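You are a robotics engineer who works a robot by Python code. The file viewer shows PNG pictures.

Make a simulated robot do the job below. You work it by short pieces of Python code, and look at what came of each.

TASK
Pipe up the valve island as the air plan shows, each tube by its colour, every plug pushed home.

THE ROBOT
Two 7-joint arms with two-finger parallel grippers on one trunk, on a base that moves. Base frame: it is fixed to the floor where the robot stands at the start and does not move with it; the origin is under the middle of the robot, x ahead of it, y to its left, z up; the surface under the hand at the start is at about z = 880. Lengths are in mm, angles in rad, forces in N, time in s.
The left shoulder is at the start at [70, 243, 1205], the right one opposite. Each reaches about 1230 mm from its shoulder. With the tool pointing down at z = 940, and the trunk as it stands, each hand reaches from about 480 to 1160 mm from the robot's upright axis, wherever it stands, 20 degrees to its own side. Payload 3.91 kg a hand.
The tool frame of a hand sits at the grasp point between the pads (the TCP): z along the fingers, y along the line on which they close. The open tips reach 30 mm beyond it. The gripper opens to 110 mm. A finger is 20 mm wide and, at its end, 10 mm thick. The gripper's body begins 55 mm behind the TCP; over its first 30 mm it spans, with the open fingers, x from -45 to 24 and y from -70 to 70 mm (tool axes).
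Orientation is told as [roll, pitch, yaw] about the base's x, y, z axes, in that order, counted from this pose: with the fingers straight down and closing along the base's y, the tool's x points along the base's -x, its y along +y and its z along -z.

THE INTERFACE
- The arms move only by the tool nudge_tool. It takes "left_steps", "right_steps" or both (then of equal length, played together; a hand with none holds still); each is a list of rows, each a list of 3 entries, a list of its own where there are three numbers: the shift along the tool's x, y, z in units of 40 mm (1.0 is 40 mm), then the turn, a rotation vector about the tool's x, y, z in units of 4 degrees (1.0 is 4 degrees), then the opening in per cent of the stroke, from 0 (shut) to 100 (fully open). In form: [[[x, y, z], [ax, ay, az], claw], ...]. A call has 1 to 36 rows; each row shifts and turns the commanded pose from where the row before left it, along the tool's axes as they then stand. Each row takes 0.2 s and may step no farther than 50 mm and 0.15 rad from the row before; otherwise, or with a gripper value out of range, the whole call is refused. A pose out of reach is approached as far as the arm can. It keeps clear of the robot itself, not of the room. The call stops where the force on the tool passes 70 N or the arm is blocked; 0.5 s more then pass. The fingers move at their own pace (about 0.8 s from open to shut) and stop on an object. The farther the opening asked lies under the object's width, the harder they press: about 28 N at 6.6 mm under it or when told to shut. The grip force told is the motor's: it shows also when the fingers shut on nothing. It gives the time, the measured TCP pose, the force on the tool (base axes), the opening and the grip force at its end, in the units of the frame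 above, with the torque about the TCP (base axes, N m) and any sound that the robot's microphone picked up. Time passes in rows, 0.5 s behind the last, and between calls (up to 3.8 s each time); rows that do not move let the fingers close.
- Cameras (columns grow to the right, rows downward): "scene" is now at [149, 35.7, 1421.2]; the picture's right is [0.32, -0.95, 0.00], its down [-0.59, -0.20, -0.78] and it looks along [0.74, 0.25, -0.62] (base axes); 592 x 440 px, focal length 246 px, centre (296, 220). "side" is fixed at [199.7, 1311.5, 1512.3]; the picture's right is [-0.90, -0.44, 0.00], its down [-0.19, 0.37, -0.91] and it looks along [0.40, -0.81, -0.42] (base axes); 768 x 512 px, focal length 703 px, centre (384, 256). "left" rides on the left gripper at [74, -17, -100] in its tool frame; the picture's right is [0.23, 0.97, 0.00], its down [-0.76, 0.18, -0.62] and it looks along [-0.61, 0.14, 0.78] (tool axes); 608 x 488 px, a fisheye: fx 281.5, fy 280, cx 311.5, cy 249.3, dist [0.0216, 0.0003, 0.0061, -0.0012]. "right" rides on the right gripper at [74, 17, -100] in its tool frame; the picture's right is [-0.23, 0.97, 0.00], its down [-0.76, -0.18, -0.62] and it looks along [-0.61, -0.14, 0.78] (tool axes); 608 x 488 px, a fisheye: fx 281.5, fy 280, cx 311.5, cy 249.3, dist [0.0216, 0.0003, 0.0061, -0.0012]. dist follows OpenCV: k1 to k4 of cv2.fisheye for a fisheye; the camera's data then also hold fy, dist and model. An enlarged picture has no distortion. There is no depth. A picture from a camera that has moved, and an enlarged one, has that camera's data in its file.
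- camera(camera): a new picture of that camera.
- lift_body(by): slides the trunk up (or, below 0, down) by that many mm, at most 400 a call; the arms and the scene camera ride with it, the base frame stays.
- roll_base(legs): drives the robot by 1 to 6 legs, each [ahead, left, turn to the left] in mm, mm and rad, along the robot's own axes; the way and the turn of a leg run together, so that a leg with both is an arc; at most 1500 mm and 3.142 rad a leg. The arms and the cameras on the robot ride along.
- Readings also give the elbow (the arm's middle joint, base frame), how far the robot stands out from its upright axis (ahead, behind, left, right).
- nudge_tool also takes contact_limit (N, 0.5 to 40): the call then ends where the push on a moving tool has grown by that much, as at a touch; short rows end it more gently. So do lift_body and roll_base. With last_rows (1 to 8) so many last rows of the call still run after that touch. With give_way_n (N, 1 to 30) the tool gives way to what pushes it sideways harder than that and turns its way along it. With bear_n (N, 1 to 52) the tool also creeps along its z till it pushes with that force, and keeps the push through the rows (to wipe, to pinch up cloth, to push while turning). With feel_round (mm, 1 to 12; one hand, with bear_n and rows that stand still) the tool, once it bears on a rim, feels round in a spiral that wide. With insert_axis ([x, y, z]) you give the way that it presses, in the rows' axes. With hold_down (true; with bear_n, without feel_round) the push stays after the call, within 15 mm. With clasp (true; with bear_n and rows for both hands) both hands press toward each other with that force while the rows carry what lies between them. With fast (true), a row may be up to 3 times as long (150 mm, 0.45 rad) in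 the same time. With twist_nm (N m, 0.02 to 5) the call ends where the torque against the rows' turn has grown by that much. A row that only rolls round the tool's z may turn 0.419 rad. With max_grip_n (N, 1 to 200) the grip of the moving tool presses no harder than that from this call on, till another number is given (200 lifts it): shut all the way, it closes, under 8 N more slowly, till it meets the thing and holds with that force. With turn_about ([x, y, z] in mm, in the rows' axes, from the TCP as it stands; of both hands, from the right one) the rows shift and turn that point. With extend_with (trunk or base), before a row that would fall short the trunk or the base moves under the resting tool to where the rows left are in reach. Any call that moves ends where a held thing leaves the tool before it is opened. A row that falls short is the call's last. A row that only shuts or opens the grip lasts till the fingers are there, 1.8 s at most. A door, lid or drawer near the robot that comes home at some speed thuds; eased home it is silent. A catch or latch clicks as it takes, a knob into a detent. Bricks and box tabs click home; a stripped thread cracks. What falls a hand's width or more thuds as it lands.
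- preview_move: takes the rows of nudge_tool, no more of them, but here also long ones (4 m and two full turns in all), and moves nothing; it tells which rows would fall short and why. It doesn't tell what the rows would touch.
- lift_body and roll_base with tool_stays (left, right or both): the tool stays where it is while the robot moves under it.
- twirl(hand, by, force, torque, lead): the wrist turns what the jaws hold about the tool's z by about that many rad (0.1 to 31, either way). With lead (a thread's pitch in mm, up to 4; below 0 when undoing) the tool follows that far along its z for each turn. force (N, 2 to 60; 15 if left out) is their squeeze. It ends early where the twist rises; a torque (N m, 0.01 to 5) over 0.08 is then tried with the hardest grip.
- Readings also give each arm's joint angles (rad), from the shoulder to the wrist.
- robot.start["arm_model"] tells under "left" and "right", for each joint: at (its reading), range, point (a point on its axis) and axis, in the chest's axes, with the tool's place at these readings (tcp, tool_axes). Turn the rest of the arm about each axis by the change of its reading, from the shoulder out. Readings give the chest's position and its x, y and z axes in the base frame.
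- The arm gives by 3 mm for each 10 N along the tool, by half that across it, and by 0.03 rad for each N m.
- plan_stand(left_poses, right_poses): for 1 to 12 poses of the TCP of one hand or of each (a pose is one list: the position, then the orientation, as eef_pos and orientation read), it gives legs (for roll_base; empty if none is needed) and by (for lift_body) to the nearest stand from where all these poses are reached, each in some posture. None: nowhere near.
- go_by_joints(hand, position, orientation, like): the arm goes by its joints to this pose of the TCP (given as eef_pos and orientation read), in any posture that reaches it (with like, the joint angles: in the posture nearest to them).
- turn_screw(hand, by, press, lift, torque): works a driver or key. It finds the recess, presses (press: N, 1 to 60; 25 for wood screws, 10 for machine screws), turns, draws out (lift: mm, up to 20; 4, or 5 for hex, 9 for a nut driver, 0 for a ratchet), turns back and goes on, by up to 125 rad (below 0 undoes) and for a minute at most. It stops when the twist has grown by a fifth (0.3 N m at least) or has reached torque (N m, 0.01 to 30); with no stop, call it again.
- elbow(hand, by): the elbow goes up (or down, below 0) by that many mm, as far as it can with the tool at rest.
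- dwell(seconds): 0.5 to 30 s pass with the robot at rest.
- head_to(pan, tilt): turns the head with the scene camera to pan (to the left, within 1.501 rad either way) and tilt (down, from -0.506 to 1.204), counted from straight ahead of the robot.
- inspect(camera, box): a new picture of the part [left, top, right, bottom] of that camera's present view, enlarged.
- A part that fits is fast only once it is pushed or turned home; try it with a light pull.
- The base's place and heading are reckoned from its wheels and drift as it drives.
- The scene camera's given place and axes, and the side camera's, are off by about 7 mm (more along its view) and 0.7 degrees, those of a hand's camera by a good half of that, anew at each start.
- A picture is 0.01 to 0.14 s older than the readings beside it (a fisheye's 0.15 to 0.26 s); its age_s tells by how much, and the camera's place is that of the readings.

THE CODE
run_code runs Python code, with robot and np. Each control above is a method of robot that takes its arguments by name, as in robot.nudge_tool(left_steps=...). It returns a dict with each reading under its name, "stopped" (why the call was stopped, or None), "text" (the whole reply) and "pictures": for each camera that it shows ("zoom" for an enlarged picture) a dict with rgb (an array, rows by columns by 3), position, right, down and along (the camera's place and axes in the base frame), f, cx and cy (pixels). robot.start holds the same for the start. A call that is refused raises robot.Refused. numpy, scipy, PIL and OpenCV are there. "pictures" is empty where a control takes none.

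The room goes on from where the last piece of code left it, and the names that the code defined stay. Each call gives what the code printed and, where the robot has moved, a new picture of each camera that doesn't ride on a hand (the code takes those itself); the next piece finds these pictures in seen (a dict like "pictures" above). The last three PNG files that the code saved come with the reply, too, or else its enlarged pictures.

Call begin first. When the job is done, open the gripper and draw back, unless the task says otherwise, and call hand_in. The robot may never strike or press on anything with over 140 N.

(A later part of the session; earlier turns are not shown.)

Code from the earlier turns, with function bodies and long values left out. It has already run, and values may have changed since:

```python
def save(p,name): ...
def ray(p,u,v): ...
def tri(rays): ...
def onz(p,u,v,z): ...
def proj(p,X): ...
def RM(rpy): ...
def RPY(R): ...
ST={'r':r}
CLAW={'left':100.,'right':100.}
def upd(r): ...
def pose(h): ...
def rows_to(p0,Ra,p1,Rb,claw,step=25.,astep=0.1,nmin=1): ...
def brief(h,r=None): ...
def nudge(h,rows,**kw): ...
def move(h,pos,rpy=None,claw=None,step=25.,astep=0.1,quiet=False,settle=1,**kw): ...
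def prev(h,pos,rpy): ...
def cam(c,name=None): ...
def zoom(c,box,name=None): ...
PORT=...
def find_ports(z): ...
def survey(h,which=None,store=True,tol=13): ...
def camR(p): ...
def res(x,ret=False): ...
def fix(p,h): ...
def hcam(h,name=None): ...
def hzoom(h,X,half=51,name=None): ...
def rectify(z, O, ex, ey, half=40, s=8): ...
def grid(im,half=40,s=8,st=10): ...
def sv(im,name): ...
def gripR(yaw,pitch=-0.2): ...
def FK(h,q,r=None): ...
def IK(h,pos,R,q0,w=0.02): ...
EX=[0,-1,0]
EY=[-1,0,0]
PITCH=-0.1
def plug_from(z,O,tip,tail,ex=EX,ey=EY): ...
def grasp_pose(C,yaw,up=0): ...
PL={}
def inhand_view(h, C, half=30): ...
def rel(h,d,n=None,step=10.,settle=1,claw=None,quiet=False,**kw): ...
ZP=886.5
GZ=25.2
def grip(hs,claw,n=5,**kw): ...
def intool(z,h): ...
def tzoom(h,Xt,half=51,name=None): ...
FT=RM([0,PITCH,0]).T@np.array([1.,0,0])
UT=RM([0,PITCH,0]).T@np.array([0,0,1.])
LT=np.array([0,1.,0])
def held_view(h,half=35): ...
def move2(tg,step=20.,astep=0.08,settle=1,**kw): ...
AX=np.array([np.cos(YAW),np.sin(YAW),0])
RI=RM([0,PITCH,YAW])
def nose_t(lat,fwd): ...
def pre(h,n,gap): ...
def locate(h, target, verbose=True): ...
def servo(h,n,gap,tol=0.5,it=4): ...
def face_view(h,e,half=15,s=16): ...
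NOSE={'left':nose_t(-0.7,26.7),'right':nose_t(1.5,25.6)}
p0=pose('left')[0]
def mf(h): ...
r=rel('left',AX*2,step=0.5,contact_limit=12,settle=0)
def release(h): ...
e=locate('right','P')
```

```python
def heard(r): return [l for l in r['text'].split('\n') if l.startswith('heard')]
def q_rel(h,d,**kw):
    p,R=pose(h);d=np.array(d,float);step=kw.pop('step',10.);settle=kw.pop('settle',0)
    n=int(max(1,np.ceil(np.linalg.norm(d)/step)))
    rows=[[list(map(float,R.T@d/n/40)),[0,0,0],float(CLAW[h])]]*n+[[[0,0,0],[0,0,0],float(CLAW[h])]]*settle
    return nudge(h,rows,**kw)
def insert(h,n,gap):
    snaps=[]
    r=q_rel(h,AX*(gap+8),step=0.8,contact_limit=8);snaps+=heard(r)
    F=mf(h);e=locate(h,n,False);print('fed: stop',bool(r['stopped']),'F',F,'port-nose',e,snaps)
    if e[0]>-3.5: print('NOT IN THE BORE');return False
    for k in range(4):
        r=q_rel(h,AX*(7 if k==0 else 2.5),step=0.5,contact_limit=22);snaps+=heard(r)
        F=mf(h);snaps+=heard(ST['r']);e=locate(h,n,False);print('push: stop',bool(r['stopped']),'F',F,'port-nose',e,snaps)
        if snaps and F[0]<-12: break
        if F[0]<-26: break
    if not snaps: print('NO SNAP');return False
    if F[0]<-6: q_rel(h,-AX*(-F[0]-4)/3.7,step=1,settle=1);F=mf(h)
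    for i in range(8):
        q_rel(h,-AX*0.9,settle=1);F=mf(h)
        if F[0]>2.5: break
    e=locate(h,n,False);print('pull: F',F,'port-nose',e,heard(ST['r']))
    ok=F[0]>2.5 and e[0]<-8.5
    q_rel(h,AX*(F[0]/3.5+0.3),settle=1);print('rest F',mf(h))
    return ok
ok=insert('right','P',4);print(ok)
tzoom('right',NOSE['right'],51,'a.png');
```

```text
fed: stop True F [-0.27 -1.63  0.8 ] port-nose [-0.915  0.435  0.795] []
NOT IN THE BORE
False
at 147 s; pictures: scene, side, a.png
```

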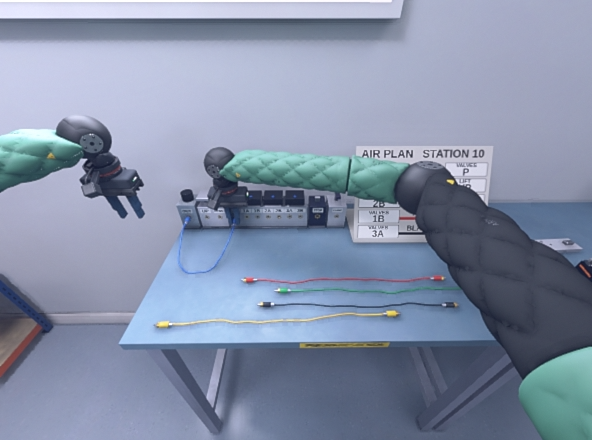

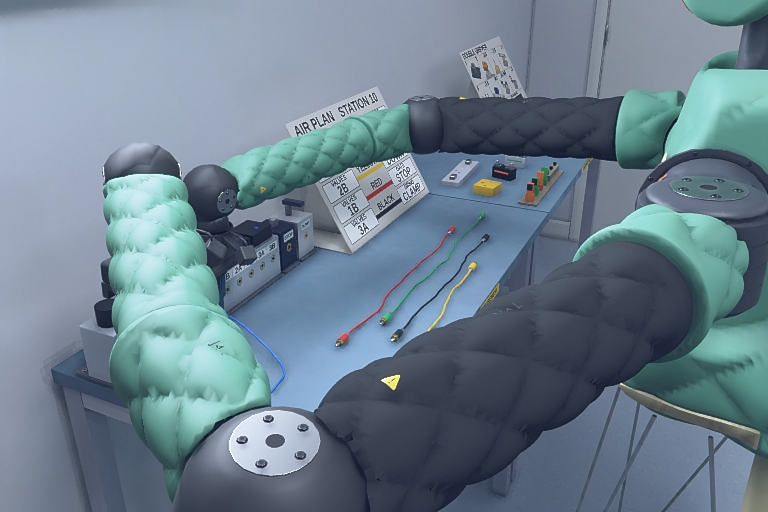

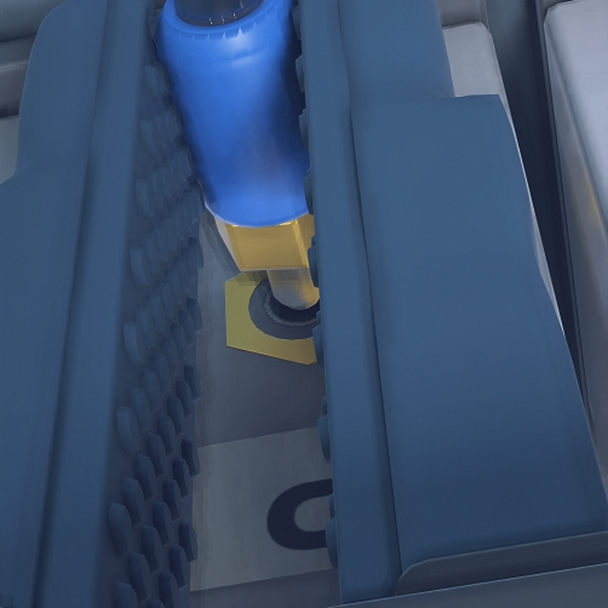

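```python
def feel(h,rad=2,bear=20):
    p,R=pose(h)
    r=nudge(h,[[[0,0,0],[0,0,0],float(CLAW[h])]]*5,bear_n=bear,feel_round=rad,insert_axis=list(map(float,R.T@AX)))
    brief(h);return r
r=feel('right')
print(mf('right'));e=locate('right','P')
tzoom('right',NOSE['right'],51,'a.png');
```

```text
right pos [919.8, 502.7, 953.7] ori [0.0, -0.043, 0.018] F [-3.1, -0.3, 3.2] T [-0.04, 0.0, -0.05] w 11.6 g 28.3 stop stopped in row 5 (right hand): it sank and bears again, or is held from two sides; the commanded pose is now the measured one t 151.4
    ["right joints allow a turn about the tool's z of: [5.061, -1.047]", 'the right tool went since the first touch: [7.9, -0.4, 1.2]', 'heard: snap', 'stopped in row 5 (right hand): it sank and bears again, or is held from two sides; the commanded pose is now the measured one']
[-1.53 -0.88  1.81]
right P seen ['DOWN', '1B', 'UP', '2B', '2A', '3B', '3A'] dp [0.906 0.888 0.23 ] ori [ 0.002 -0.043  0.016] port-nose [-10.081   0.417   1.038] res 0.33
at 152 s; pictures: scene, side, a.png
```

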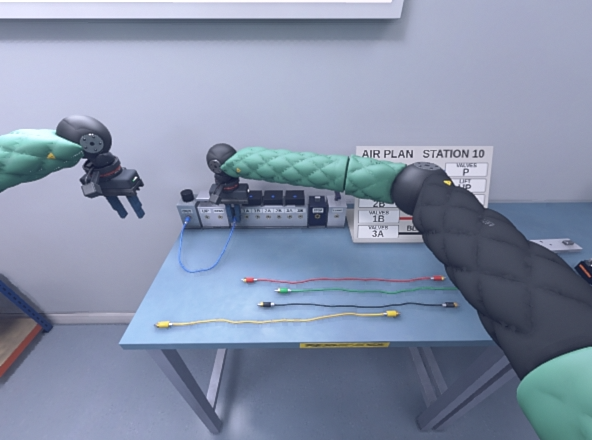

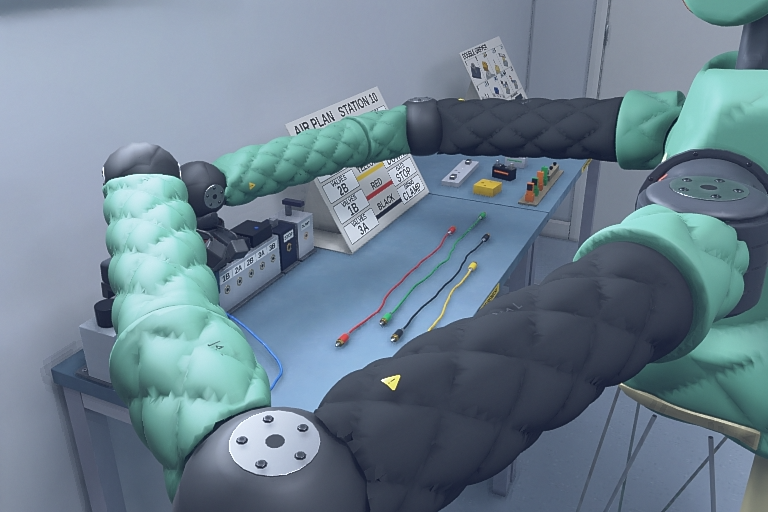

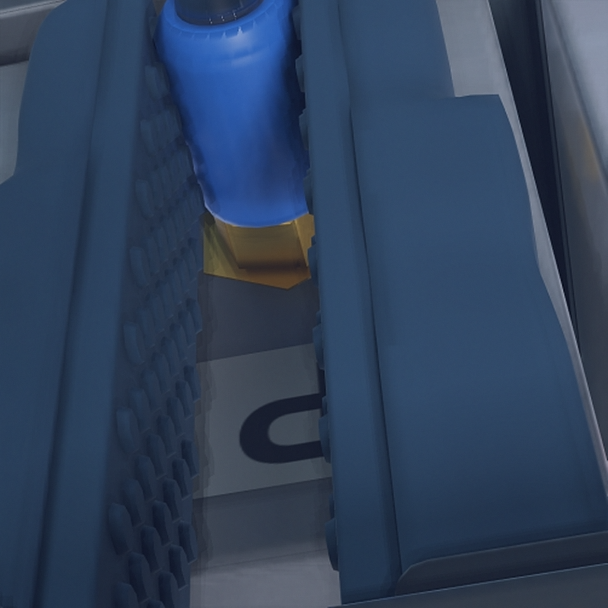

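```python
def confirm(h,n):
    F=mf(h)
    for k in range(3):
        if F[0]<-12: break
        r=q_rel(h,AX*(16+F[0])/3.7,step=0.6,contact_limit=22);F=mf(h)
    e=locate(h,n,False);print('push: F',F,'port-nose',e)
    if F[0]<-6: q_rel(h,-AX*(-F[0]-4)/4,step=1,settle=1);F=mf(h)
    for i in range(8):
        q_rel(h,-AX*0.9,settle=1);F=mf(h)
        if F[0]>2.5: break
    e2=locate(h,n,False);print('pull: F',F,'port-nose',e2,heard(ST['r']))
    ok=F[0]>2.5 and e2[0]<-8.5 and abs(e2[0]-e[0])<1
    q_rel(h,AX*(F[0]/3.5+0.3),settle=1);print('rest F',mf(h))
    return ok
ok=confirm('right','P');print(ok)
if ok:
    release('right')
    move('right',[830,470,1050],[0,PITCH,0],claw=32)
    hzoom('right',PORT['P']-AX*15,51,'a.png');
```

```text
push: F [-21.82  -4.79   1.29] port-nose [-10.147   0.385   1.141]
pull: F [4.87 4.96 1.81] port-nose [-10.098   0.485   1.023] []
rest F [-0.65  3.74  1.71]
True
right pos [919.2, 502.3, 952.9] ori [0.003, -0.043, 0.02] F [0.1, 0.5, 0.3] T [-0.02, 0.01, 0.01] w 22.7 g 0.1 stop None t 165.7
    ["right joints allow a turn about the tool's z of: [5.061, -1.047]"]
right pos [881.0, 500.3, 1044.5] ori [0.006, -0.044, 0.018] F [-0.2, -0.4, -0.2] T [-0.02, -0.02, 0.01] w 22.7 g 0.1 stop None t 169.1
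    ["right joints allow a turn about the tool's z of: [4.887, -1.047]"]
right pos [828.7, 471.9, 1050.8] ori [-0.007, -0.098, 0.006] F [0.5, 0.1, 0.2] T [0.02, 0.02, 0.0] w 35.8 g 0.0 stop None t 170.4
    ["right joints allow a turn about the tool's z of: [4.712, -1.222]"]
at 170 s; pictures: scene, side, a.png
```

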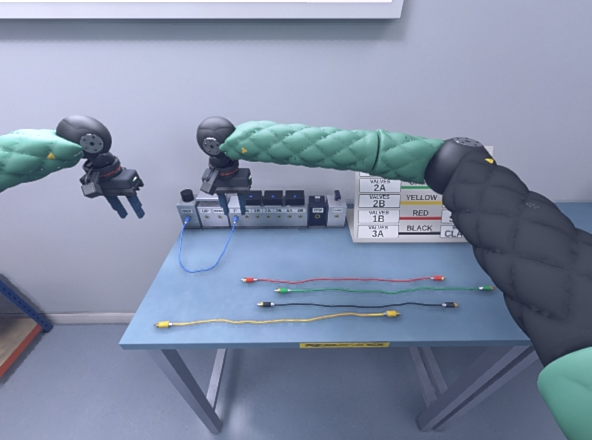

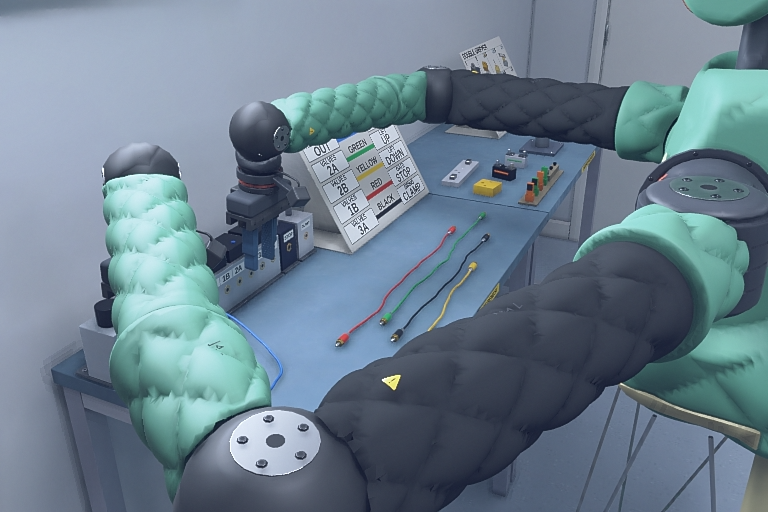

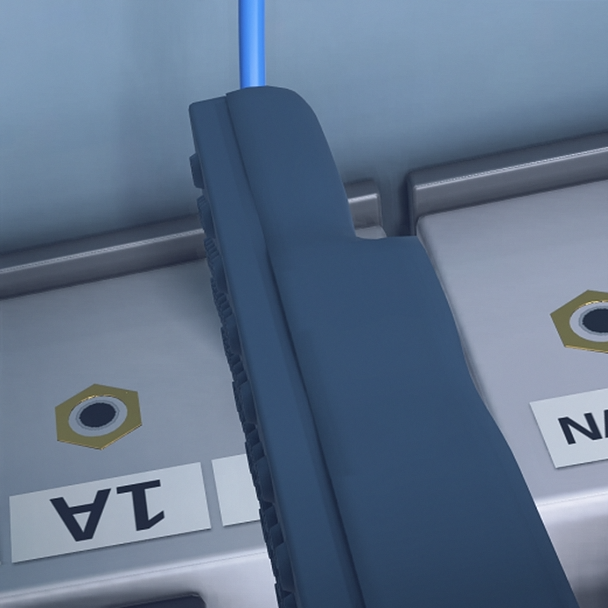

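```python
def look_pair(cl,cr):
    global LK
    move2({'left':([cl[0],cl[1],1040],[0,PITCH,1.57]),'right':([cr[0],cr[1],1040],[0,PITCH,-1.57])},step=30,astep=0.1)
    move2({'left':([cl[0],cl[1],965],[0,PITCH,1.57]),'right':([cr[0],cr[1],965],[0,PITCH,-1.57])},step=20,settle=2)
    LK={h:(hzoom(h,[c[0],c[1],ZP],70),[c[0],c[1],ZP]) for h,c in(('left',cl),('right',cr))}
    sv(np.hstack([grid(rectify(LK[h][0],LK[h][1],EX,EY)) for h in LK]),'a.png')
move('right',[780,150,1060],[0,PITCH,-0.6],step=30)
look_pair((704,426),(712,-84))
```

```text
right pos [777.0, 154.7, 1058.3] ori [0.005, -0.101, -0.607] F [0.0, 0.5, -0.5] T [-0.05, 0.01, 0.01] w 35.8 g 0.1 stop None t 173.2
    ["right joints allow a turn about the tool's z of: [4.189, -1.745]"]
left pos [703.6, 427.9, 1040.3] ori [0.002, -0.104, 1.56] F [-0.1, -0.1, -0.2] T [-0.02, 0.01, -0.02] w 35.6 g 0.0 stop None t 177.7
    ["left joints allow a turn about the tool's z of: [2.793, -3.142]", "right joints allow a turn about the tool's z of: [3.491, -2.269]"]
right pos [714.0, -90.3, 1040.0] ori [-0.005, -0.105, -1.569] F [-0.3, 0.2, 0.3] T [-0.02, 0.0, -0.04] w 35.8 g 0.1 stop None t 177.7
    ["left joints allow a turn about the tool's z of: [2.793, -3.142]", "right joints allow a turn about the tool's z of: [3.491, -2.269]"]
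left pos [704.5, 423.0, 965.6] ori [-0.002, -0.1, 1.58] F [0.6, -0.2, -0.9] T [0.02, -0.02, 0.0] w 35.6 g 0.0 stop None t 179.2
    ["left joints allow a turn about the tool's z of: [2.793, -3.142]", "right joints allow a turn about the tool's z of: [3.665, -2.269]"]
right pos [713.2, -83.3, 965.0] ori [0.005, -0.094, -1.568] F [0.5, 0.5, 0.0] T [-0.01, 0.0, 0.02] w 35.8 g 0.0 stop None t 179.2
    ["left joints allow a turn about the tool's z of: [2.793, -3.142]", "right joints allow a turn about the tool's z of: [3.665, -2.269]"]
at 179 s; pictures: scene, side, a.png
```

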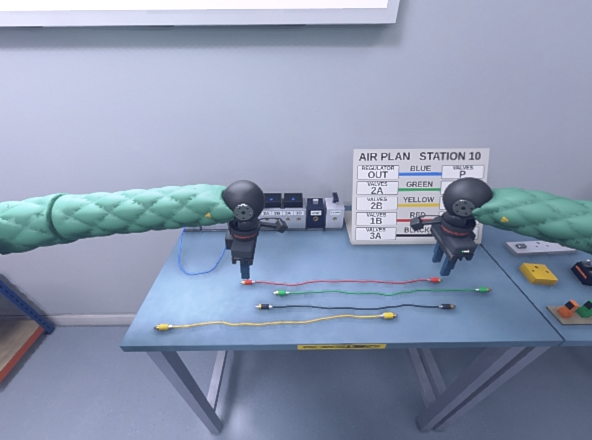

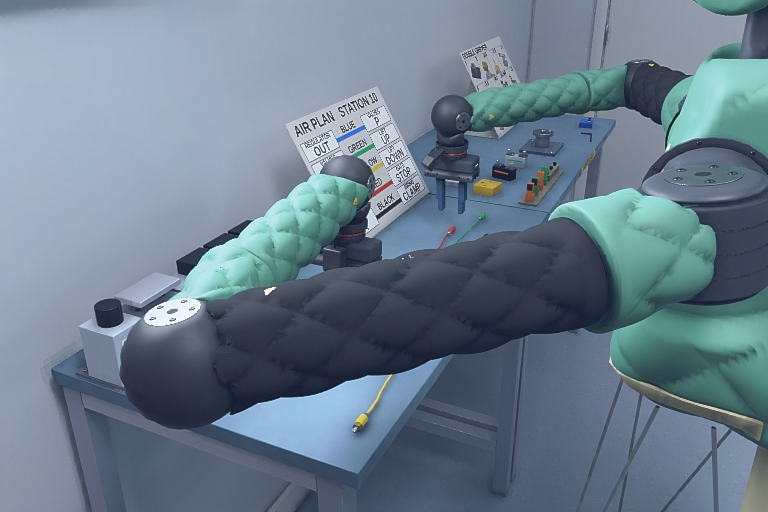

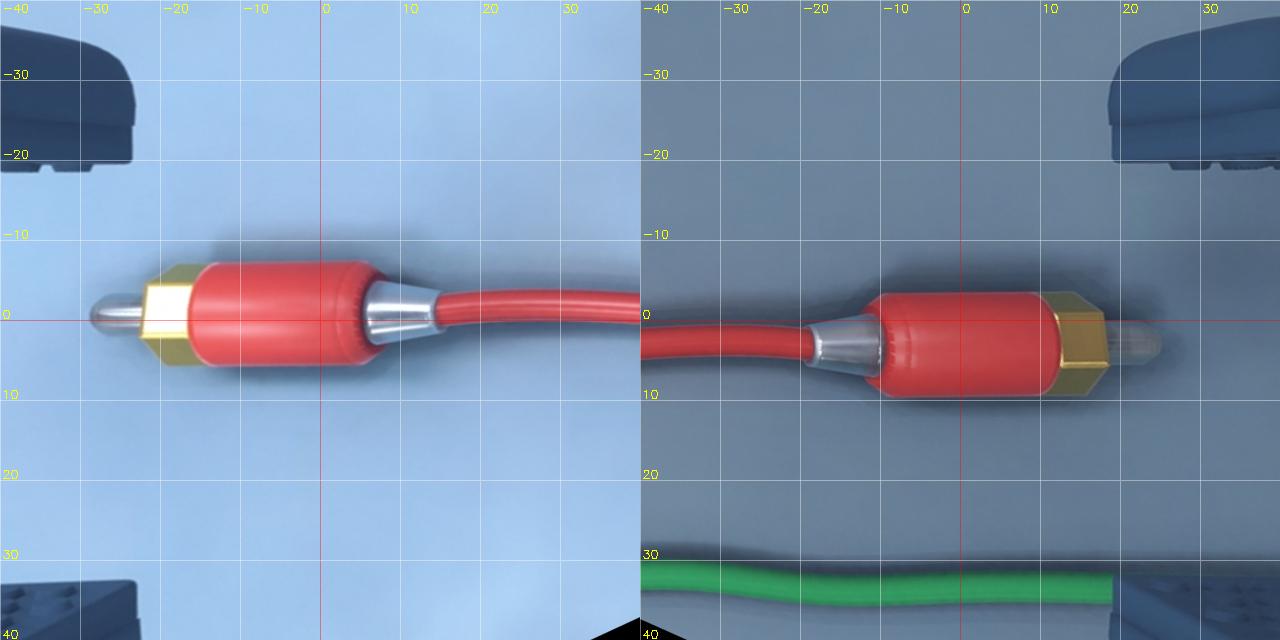

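```python
def hover_pair(tl,tr,claw=25):
    PL['left']=plug_from(*LK['left'],*tl);PL['right']=plug_from(*LK['right'],*tr);print(PL)
    CLAW['left']=CLAW['right']=claw
    move2({h:grasp_pose(PL[h][0]-np.array([np.cos(PL[h][1]),np.sin(PL[h][1]),0])*0.8,PL[h][1],35) for h in PL},step=12,astep=0.05)
    move2({h:grasp_pose(PL[h][0]-np.array([np.cos(PL[h][1]),np.sin(PL[h][1]),0])*0.8,PL[h][1],13) for h in PL},step=8,settle=3)
    hover_view()
def hover_view():
    ims=[]
    for h in PL:
        p,R=pose(h);O=np.array([0,0,GZ]);O=O-UT*((p+R@O)[2]-ZP)
        z=tzoom(h,O,70);ims.append(grid(rectify(z,O,-LT,-FT,30,10),30,10,5))
    sv(np.hstack(ims),'a.png')
hover_pair([(-28.8,-0.7),(15.2,-1.1)],[(25.2,2.8),(-19,3.1)])
```

```text
{'left': (array([704.934, 429.1  , 886.5  ]), 1.579886985459956, np.float64(44.001818144253996)), 'right': (array([709.025, -83.4  , 886.5  ]), -1.5640091007011836, np.float64(44.20101808782237))}
left pos [703.2, 426.4, 945.7] ori [0.0, -0.1, 1.579] F [-0.8, -0.2, 0.3] T [-0.04, 0.01, 0.02] w 27.9 g 0.1 stop None t 180.2
    ["left joints allow a turn about the tool's z of: [2.793, -3.142]", "right joints allow a turn about the tool's z of: [3.491, -2.269]"]
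right pos [708.2, -78.4, 945.7] ori [0.001, -0.101, -1.569] F [-0.1, 0.4, 0.5] T [-0.03, 0.01, 0.04] w 27.8 g 0.1 stop None t 180.2
    ["left joints allow a turn about the tool's z of: [2.793, -3.142]", "right joints allow a turn about the tool's z of: [3.491, -2.269]"]
left pos [707.3, 425.8, 924.6] ori [0.0, -0.1, 1.58] F [-0.2, -0.1, 0.2] T [0.01, 0.02, -0.01] w 27.9 g 0.0 stop None t 181.5
    ["left joints allow a turn about the tool's z of: [2.793, -3.142]", "right joints allow a turn about the tool's z of: [3.665, -2.269]"]
right pos [708.5, -78.7, 924.1] ori [0.002, -0.098, -1.561] F [-0.5, 1.0, -0.1] T [0.01, 0.02, -0.01] w 27.8 g 0.1 stop None t 181.5
    ["left joints allow a turn about the tool's z of: [2.793, -3.142]", "right joints allow a turn about the tool's z of: [3.665, -2.269]"]
at 182 s; pictures: scene, side, a.png
```

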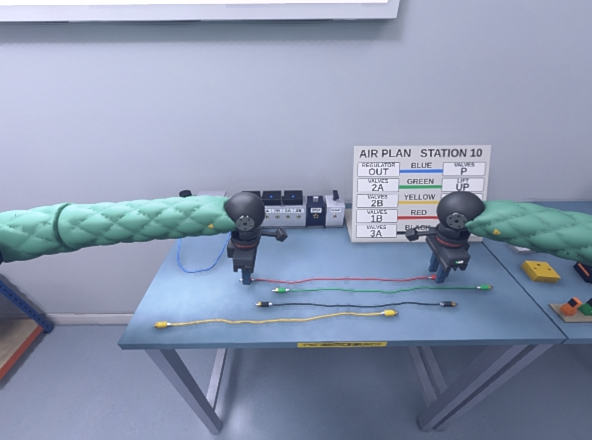

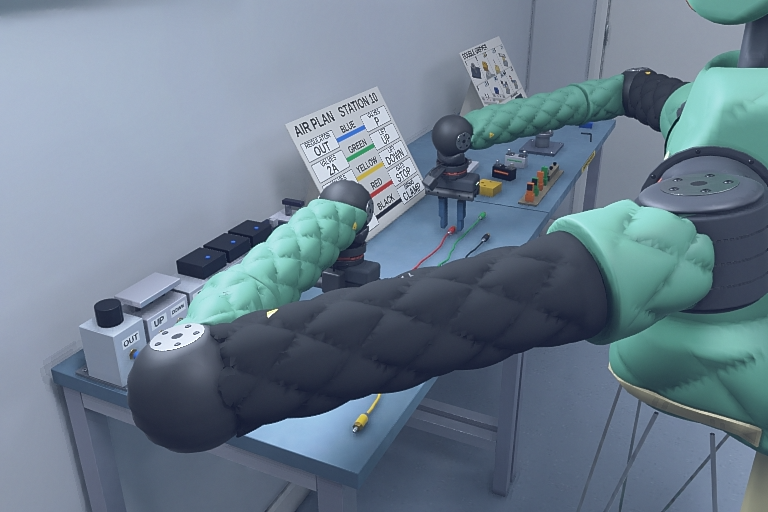

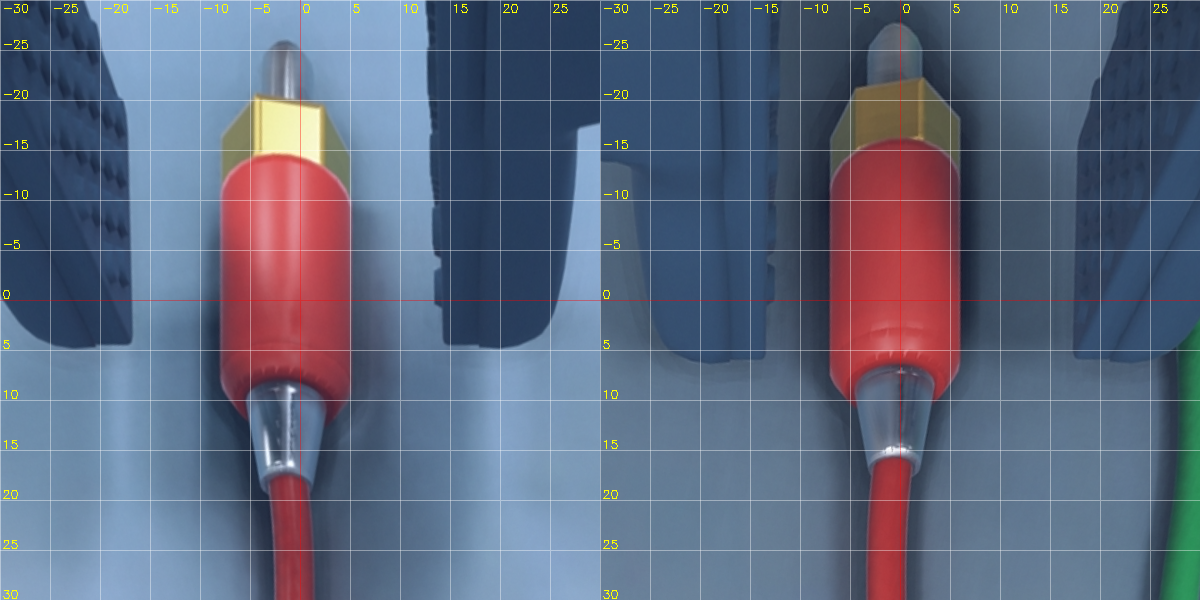

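```python
MID={'left':-0.7,'right':1.4}
def take(m):
    for h,(lat,fwd) in m.items():
        p,R=pose(h);f=R@FT;l=R@LT
        q_rel(h,f*(fwd-27)-l*(lat-MID[h])+[0,0,-6],step=3,settle=1)
    for h in m:
        r=q_rel(h,[0,0,-12],step=0.8,contact_limit=3)
        z0=pose(h)[0][2];print(h,'touch',bool(r['stopped']),z0)
        q_rel(h,[0,0,0.9],settle=1)
    for h in m: CLAW[h]=15
    upd(robot.nudge_tool(**{h+'_steps':[[[0,0,0],[0,0,0],15.]]*2 for h in m}))
    grip(list(m),0)
    sv(np.hstack([held_view(h) for h in m]),'a.png')
take({'left':(-1.5,26),'right':(-0.5,27.7)})
```

```text
left touch True 910.3
right touch True 912.0
left pos [706.2, 424.4, 910.4] ori [0.002, -0.102, 1.58] F [0.0, -0.4, 1.3] T [-0.05, -0.02, 0.01] w 11.7 g 28.0 stop None t 192.5
    ["left joints allow a turn about the tool's z of: [2.793, -3.142]", "right joints allow a turn about the tool's z of: [3.665, -2.269]"]
right pos [711.3, -81.1, 911.6] ori [0.0, -0.097, -1.562] F [1.0, 0.9, -0.1] T [0.01, -0.03, 0.04] w 11.9 g 27.9 stop None t 192.5
    ["left joints allow a turn about the tool's z of: [2.793, -3.142]", "right joints allow a turn about the tool's z of: [3.665, -2.269]"]
at 193 s; pictures: scene, side, a.png
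```

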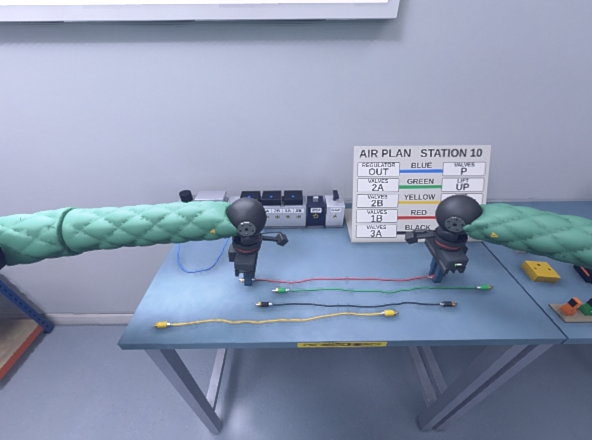

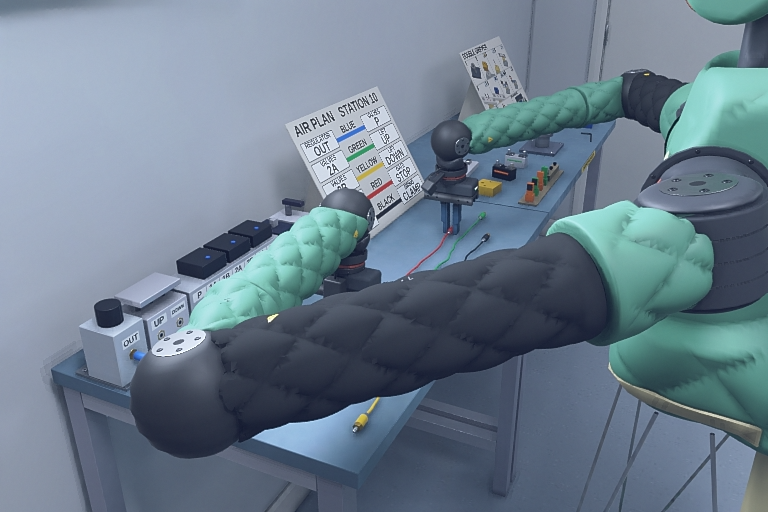

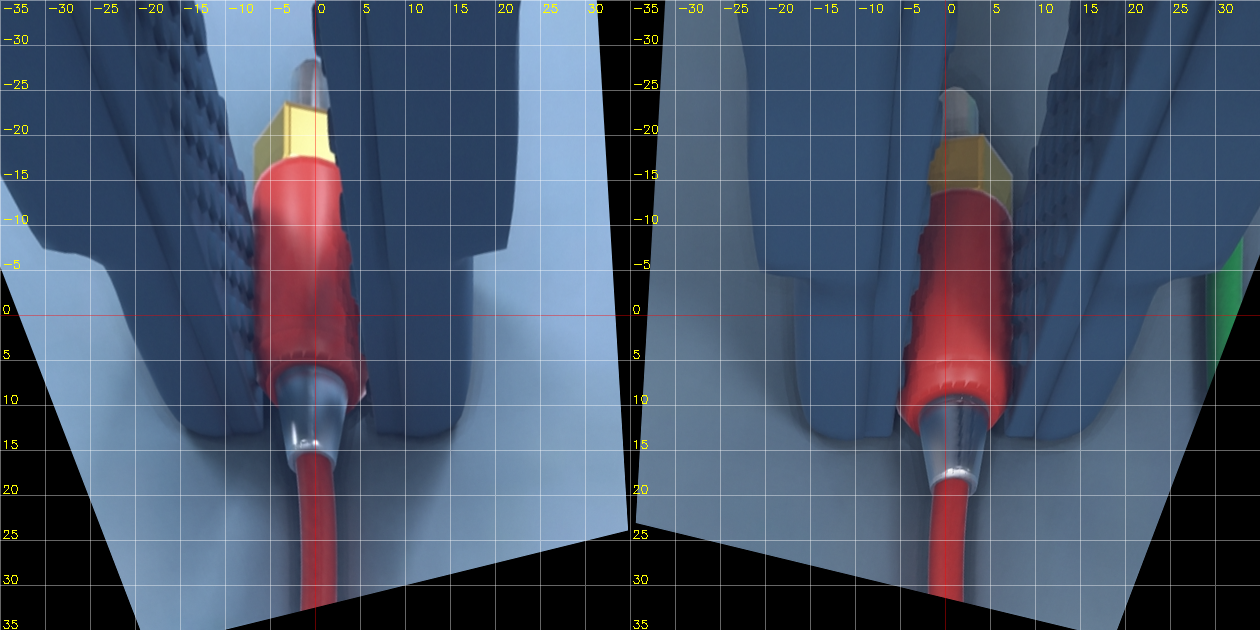

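```python
def nose_t(lat,fwd,up=0.8): return np.array([0,0,GZ])-LT*lat+FT*(fwd-1.1)+UT*up
NOSE={'left':nose_t(-0.2,28.4),'right':nose_t(1.1,25.3)}
def lift_pair():
    pl,Rl=pose('left');pr,Rr=pose('right');u=(pl-pr)/np.linalg.norm(pl-pr)
    move2({'left':(pl-u*10+[0,0,55],Rl),'right':(pr+u*10+[0,0,55],Rr)},step=10)
lift_pair()
move2({'left':([750,410,1050],[0,PITCH,0.8]),'right':([750,10,1050],[0,PITCH,-0.8])})
move2({'left':([820,431,1040],RI),'right':([810,170,1040],RI)})
vv=np.hstack([held_view(h) for h in PL])
move2({'left':pre('left','1B',15),'right':([850,195,985],RI)},step=12)
e=servo('left','1B',4,tol=0.7,it=3)
e=locate('left','1B')
sv(vv,'b.png');sv(face_view('left',e),'a.png')
```

```text
left pos [704.9, 413.3, 966.4] ori [0.002, -0.102, 1.58] F [0.6, 0.2, 0.1] T [-0.02, -0.02, -0.01] w 11.7 g 27.6 stop None t 194.2
    ["left joints allow a turn about the tool's z of: [2.793, -3.142]", "right joints allow a turn about the tool's z of: [3.491, -2.269]"]
right pos [708.1, -71.4, 968.6] ori [-0.002, -0.097, -1.562] F [-0.2, 0.1, 1.3] T [-0.01, -0.02, -0.04] w 11.9 g 28.4 stop None t 194.2
    ["left joints allow a turn about the tool's z of: [2.793, -3.142]", "right joints allow a turn about the tool's z of: [3.491, -2.269]"]
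left pos [749.0, 411.8, 1051.5] ori [-0.006, -0.096, 0.799] F [0.1, -0.3, -0.2] T [-0.01, -0.02, 0.03] w 11.7 g 28.0 stop None t 196.9
    ["left joints allow a turn about the tool's z of: [1.92, -4.014]", "right joints allow a turn about the tool's z of: [4.189, -1.745]"]
right pos [750.2, 9.8, 1050.8] ori [0.004, -0.101, -0.801] F [-0.1, -0.4, -0.2] T [0.02, 0.01, 0.02] w 11.9 g 28.2 stop None t 196.9
    ["left joints allow a turn about the tool's z of: [1.92, -4.014]", "right joints allow a turn about the tool's z of: [4.189, -1.745]"]
left pos [821.3, 430.6, 1037.8] ori [0.003, -0.104, 0.012] F [-0.5, -0.1, -0.8] T [-0.02, -0.03, 0.01] w 11.7 g 27.8 stop None t 200.1
    ["left joints allow a turn about the tool's z of: [1.047, -4.887]", "right joints allow a turn about the tool's z of: [4.887, -1.047]"]
right pos [811.5, 171.8, 1037.2] ori [-0.006, -0.106, 0.005] F [-0.2, -1.1, -1.6] T [0.0, 0.0, 0.0] w 11.9 g 28.0 stop None t 200.1
    ["left joints allow a turn about the tool's z of: [1.047, -4.887]", "right joints allow a turn about the tool's z of: [4.887, -1.047]"]
left pos [891.7, 431.5, 953.0] ori [0.0, -0.098, 0.004] F [0.1, -0.2, -0.6] T [-0.02, 0.02, 0.0] w 11.7 g 27.8 stop None t 202.7
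    ["left joints allow a turn about the tool's z of: [0.873, -5.236]", "right joints allow a turn about the tool's z of: [5.061, -1.047]"]
right pos [849.2, 194.9, 984.3] ori [-0.007, -0.098, 0.005] F [-0.5, -0.8, -0.1] T [0.02, -0.02, 0.03] w 11.9 g 28.3 stop None t 202.7
    ["left joints allow a turn about the tool's z of: [0.873, -5.236]", "right joints allow a turn about the tool's z of: [5.061, -1.047]"]
left 1B seen ['2A', '2B', '3A', 'UP', 'DOWN', '3B'] dp [ 1.637 -1.074 -1.26 ] ori [ 0.001 -0.098  0.002] port-nose [14.627  0.202  0.972] res 0.52
left 1B seen ['2A', '2B', '3A', '3B', 'UP', 'DOWN'] dp [ 0.5   -1.884  0.053] ori [ 0.001 -0.098  0.002] port-nose [ 3.861  0.259 -0.145] res 0.53
left 1B seen ['2A', '2B', '3A', '3B', 'UP', 'DOWN'] dp [ 0.497 -1.88   0.054] ori [ 0.001 -0.098  0.002] port-nose [ 3.865  0.256 -0.147] res 0.51
at 204 s; pictures: scene, side, b.png, a.png
```

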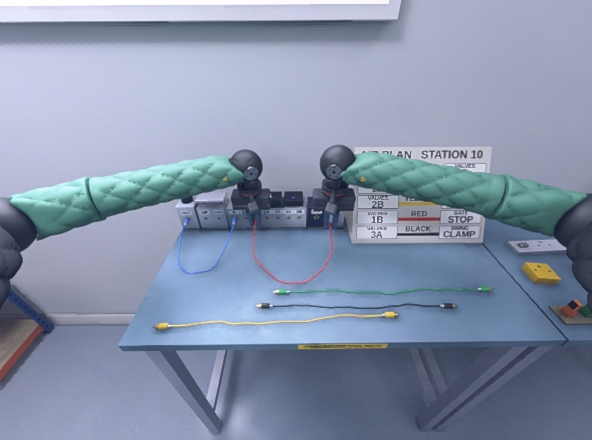

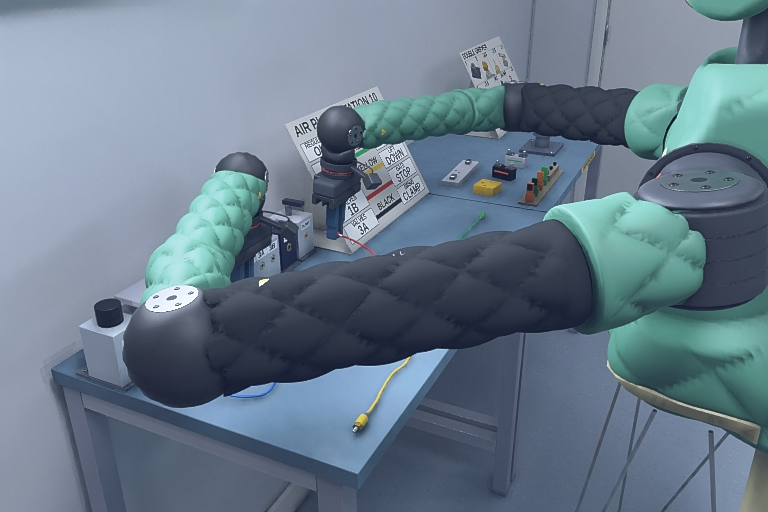

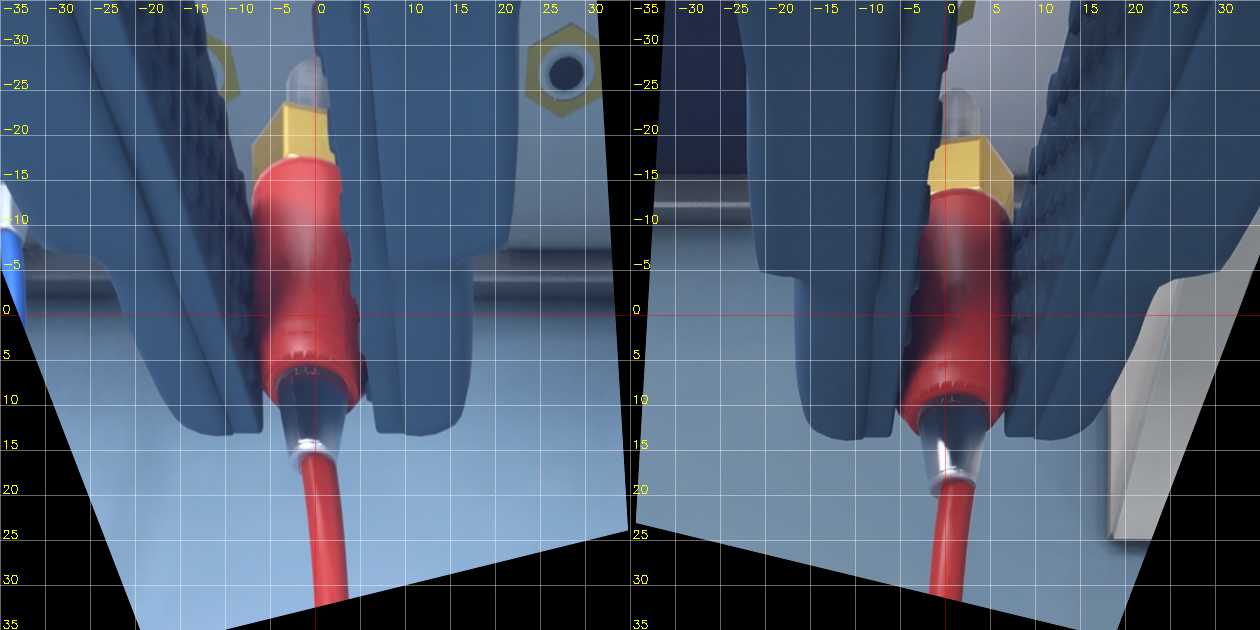

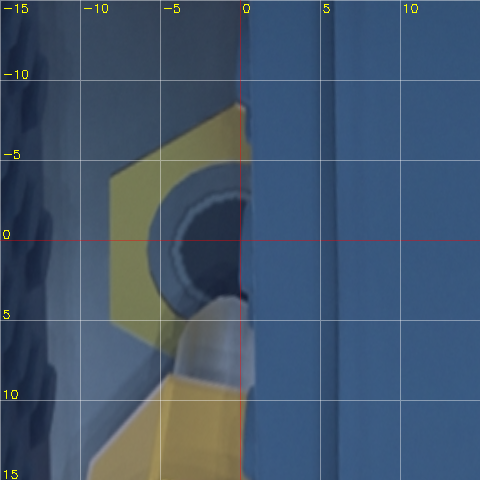

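```python
def insert(h,n,gap):
    snaps=[]
    for t in range(3):
        r=q_rel(h,AX*(gap+8),step=0.8,contact_limit=8);snaps+=heard(r)
        F=mf(h);e=locate(h,n,False);print('fed: stop',bool(r['stopped']),'F',F,'port-nose',e,snaps)
        if e[0]<-3.5: break
        gap=e[0]
    else:
        print('NOT IN THE BORE');return False
    for k in range(4):
        r=q_rel(h,AX*(7 if k==0 else 2.5),step=0.5,contact_limit=22);snaps+=heard(r)
        F=mf(h);snaps+=heard(ST['r']);e=locate(h,n,False);print('push: stop',bool(r['stopped']),'F',F,'port-nose',e,snaps)
        if snaps or F[0]<-26: break
    if not snaps: print('NO SNAP');return False
    return confirm(h,n)
ok=insert('left','1B',4);print(ok)
tzoom('left',NOSE['left'],51,'a.png');
```

```text
fed: stop True F [-0.29  0.36 -0.22] port-nose [-1.127 -0.167 -0.835] []
fed: stop False F [-8.04 -0.33  1.19] port-nose [-5.533 -0.056 -0.186] []
push: stop False F [-19.24   3.05  -2.1 ] port-nose [-10.636  -0.051   0.031] ['heard: snap']
push: F [-19.49   3.23  -2.27] port-nose [-10.642  -0.05    0.034]
pull: F [ 2.99 -0.33 -4.08] port-nose [-10.637  -0.073  -0.085] []
rest F [-0.16 -0.64 -4.02]
True
at 219 s; pictures: scene, side, a.png
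```

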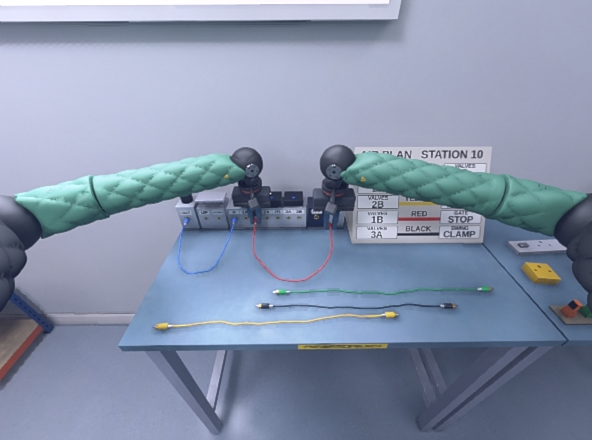

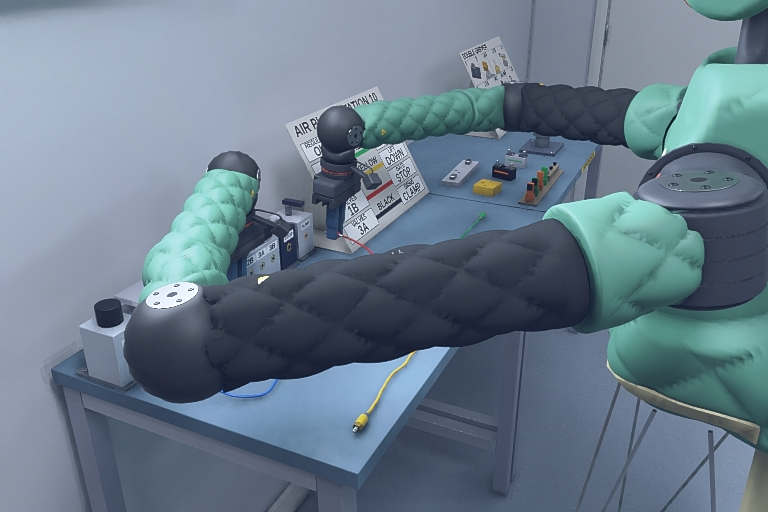

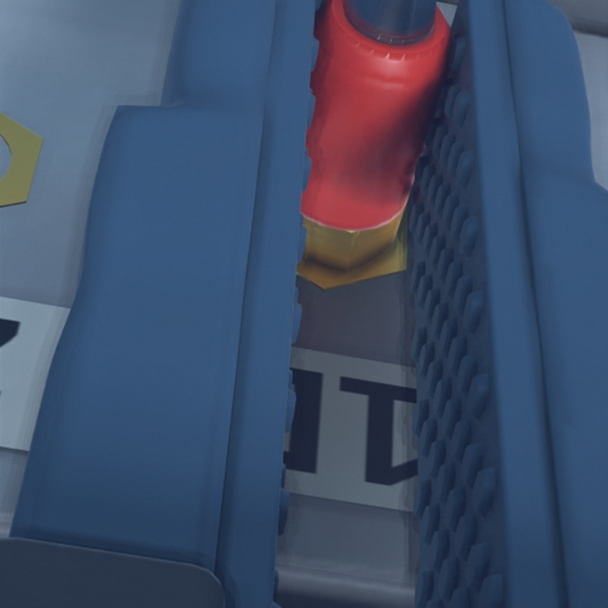

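```python
release('left')
move('left',[800,560,1060],[0,PITCH,0],claw=32)
move('right',*pre('right','STOP',15),step=10)
e=servo('right','STOP',4,tol=0.7,it=3)
e=locate('right','STOP')
sv(face_view('right',e),'a.png');cam('right','b.png');
zoom('scene',[270,140,390,230],'c.png');
```

```text
left pos [919.6, 432.1, 952.1] ori [0.001, -0.097, 0.002] F [0.4, -1.0, 0.5] T [-0.01, -0.01, 0.03] w 22.6 g 0.0 stop None t 220.6
    ["left joints allow a turn about the tool's z of: [0.873, -5.236]"]
left pos [878.7, 429.0, 1044.9] ori [0.0, -0.098, 0.003] F [0.0, -0.9, 0.2] T [-0.03, -0.02, -0.03] w 22.6 g 0.0 stop None t 224.0
    ["left joints allow a turn about the tool's z of: [0.873, -5.061]"]
left pos [800.0, 561.9, 1061.0] ori [0.001, -0.096, 0.004] F [0.7, 0.1, 0.0] T [-0.04, 0.0, 0.0] w 35.6 g 0.0 stop None t 226.7
    ["left joints allow a turn about the tool's z of: [0.873, -5.061]"]
right pos [896.7, 231.9, 952.9] ori [0.002, -0.104, 0.006] F [-0.6, 0.3, 0.0] T [-0.01, 0.0, 0.0] w 11.9 g 28.7 stop None t 228.8
    ["right joints allow a turn about the tool's z of: [5.061, -1.047]"]
right STOP seen ['3B', 'CLAMP', '3A', '2B', '2A'] dp [ 0.212 -0.706  1.067] ori [ 0.002 -0.104  0.005] port-nose [15.269 -0.921 -1.265] res 0.16
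right STOP seen ['3B', 'CLAMP', '3A', '2B', '2A'] dp [1.118 1.663 1.342] ori [ 0.002 -0.104  0.005] port-nose [5.171 0.573 1.059] res 0.16
right STOP seen ['3B', 'CLAMP', '3A', '2B', '2A'] dp [1.853 1.507 0.077] ori [ 0.002 -0.104  0.005] port-nose [ 3.126 -1.367  0.927] res 0.18
right STOP seen ['3B', 'CLAMP', '3A', '2B', '2A'] dp [1.481 1.771 0.75 ] ori [ 0.002 -0.104  0.005] port-nose [ 4.106  0.166 -0.648] res 0.18
at 231 s; pictures: scene, side, a.png, b.png, c.png
```

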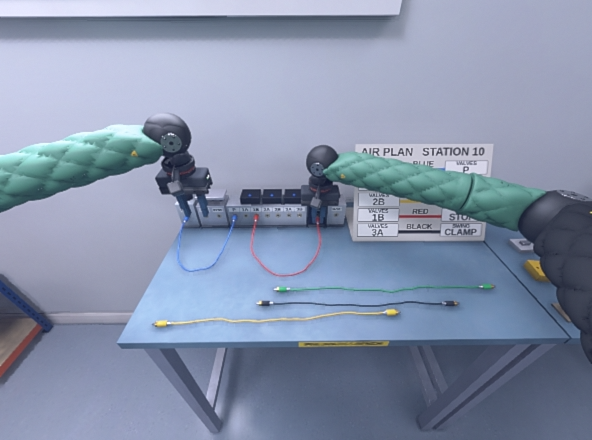

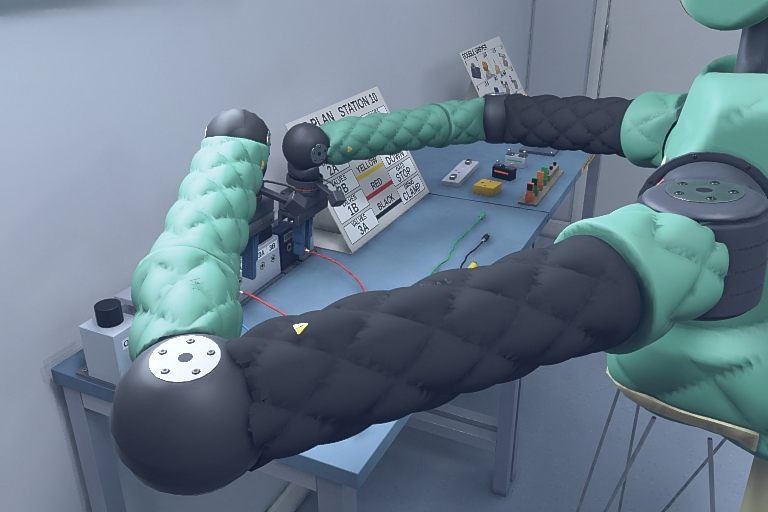

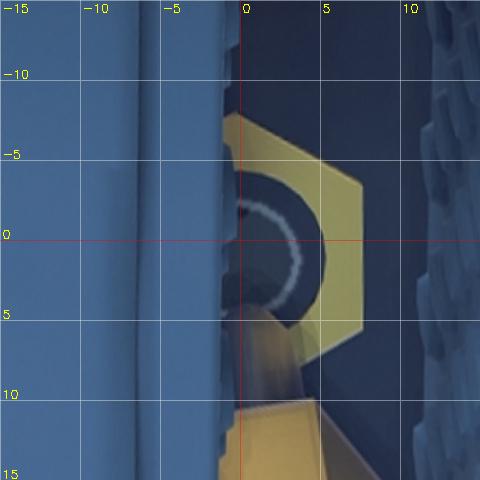

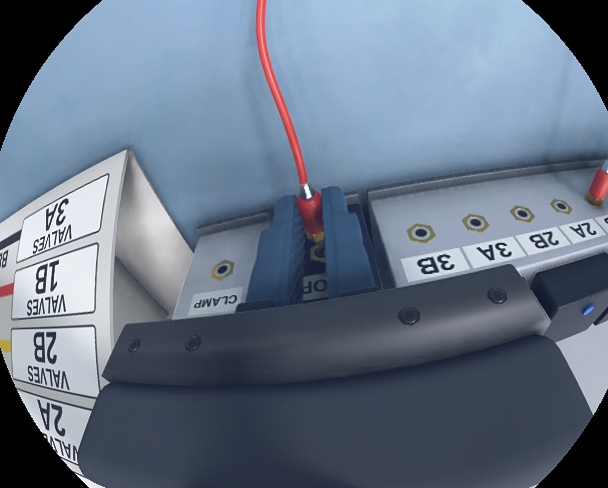

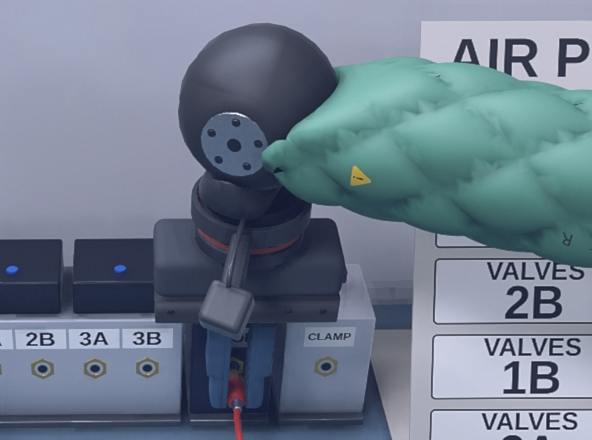

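```python
ok=insert('right','STOP',4);print(ok);brief('right')
tzoom('right',NOSE['right'],51,'a.png');
```

```text
fed: stop True F [-0.79  0.33 -1.5 ] port-nose [-4.542  0.221 -0.516] []
push: stop False F [-9.14  1.57 -1.31] port-nose [-9.301  0.209 -0.442] ['heard: snap']
push: F [-15.21   0.63  -2.73] port-nose [-9.547  0.201 -0.444]
pull: F [ 3.63  0.94 -4.55] port-nose [-9.565  0.192 -0.56 ] []
rest F [-2.28  3.36 -6.45]
True
right pos [922.2, 229.7, 953.8] ori [-0.001, -0.093, 0.01] F [-3.2, 3.8, -5.6] T [0.07, 0.17, 0.06] w 11.9 g 28.2 stop None t 245.7
at 246 s; pictures: scene, side, a.png
```

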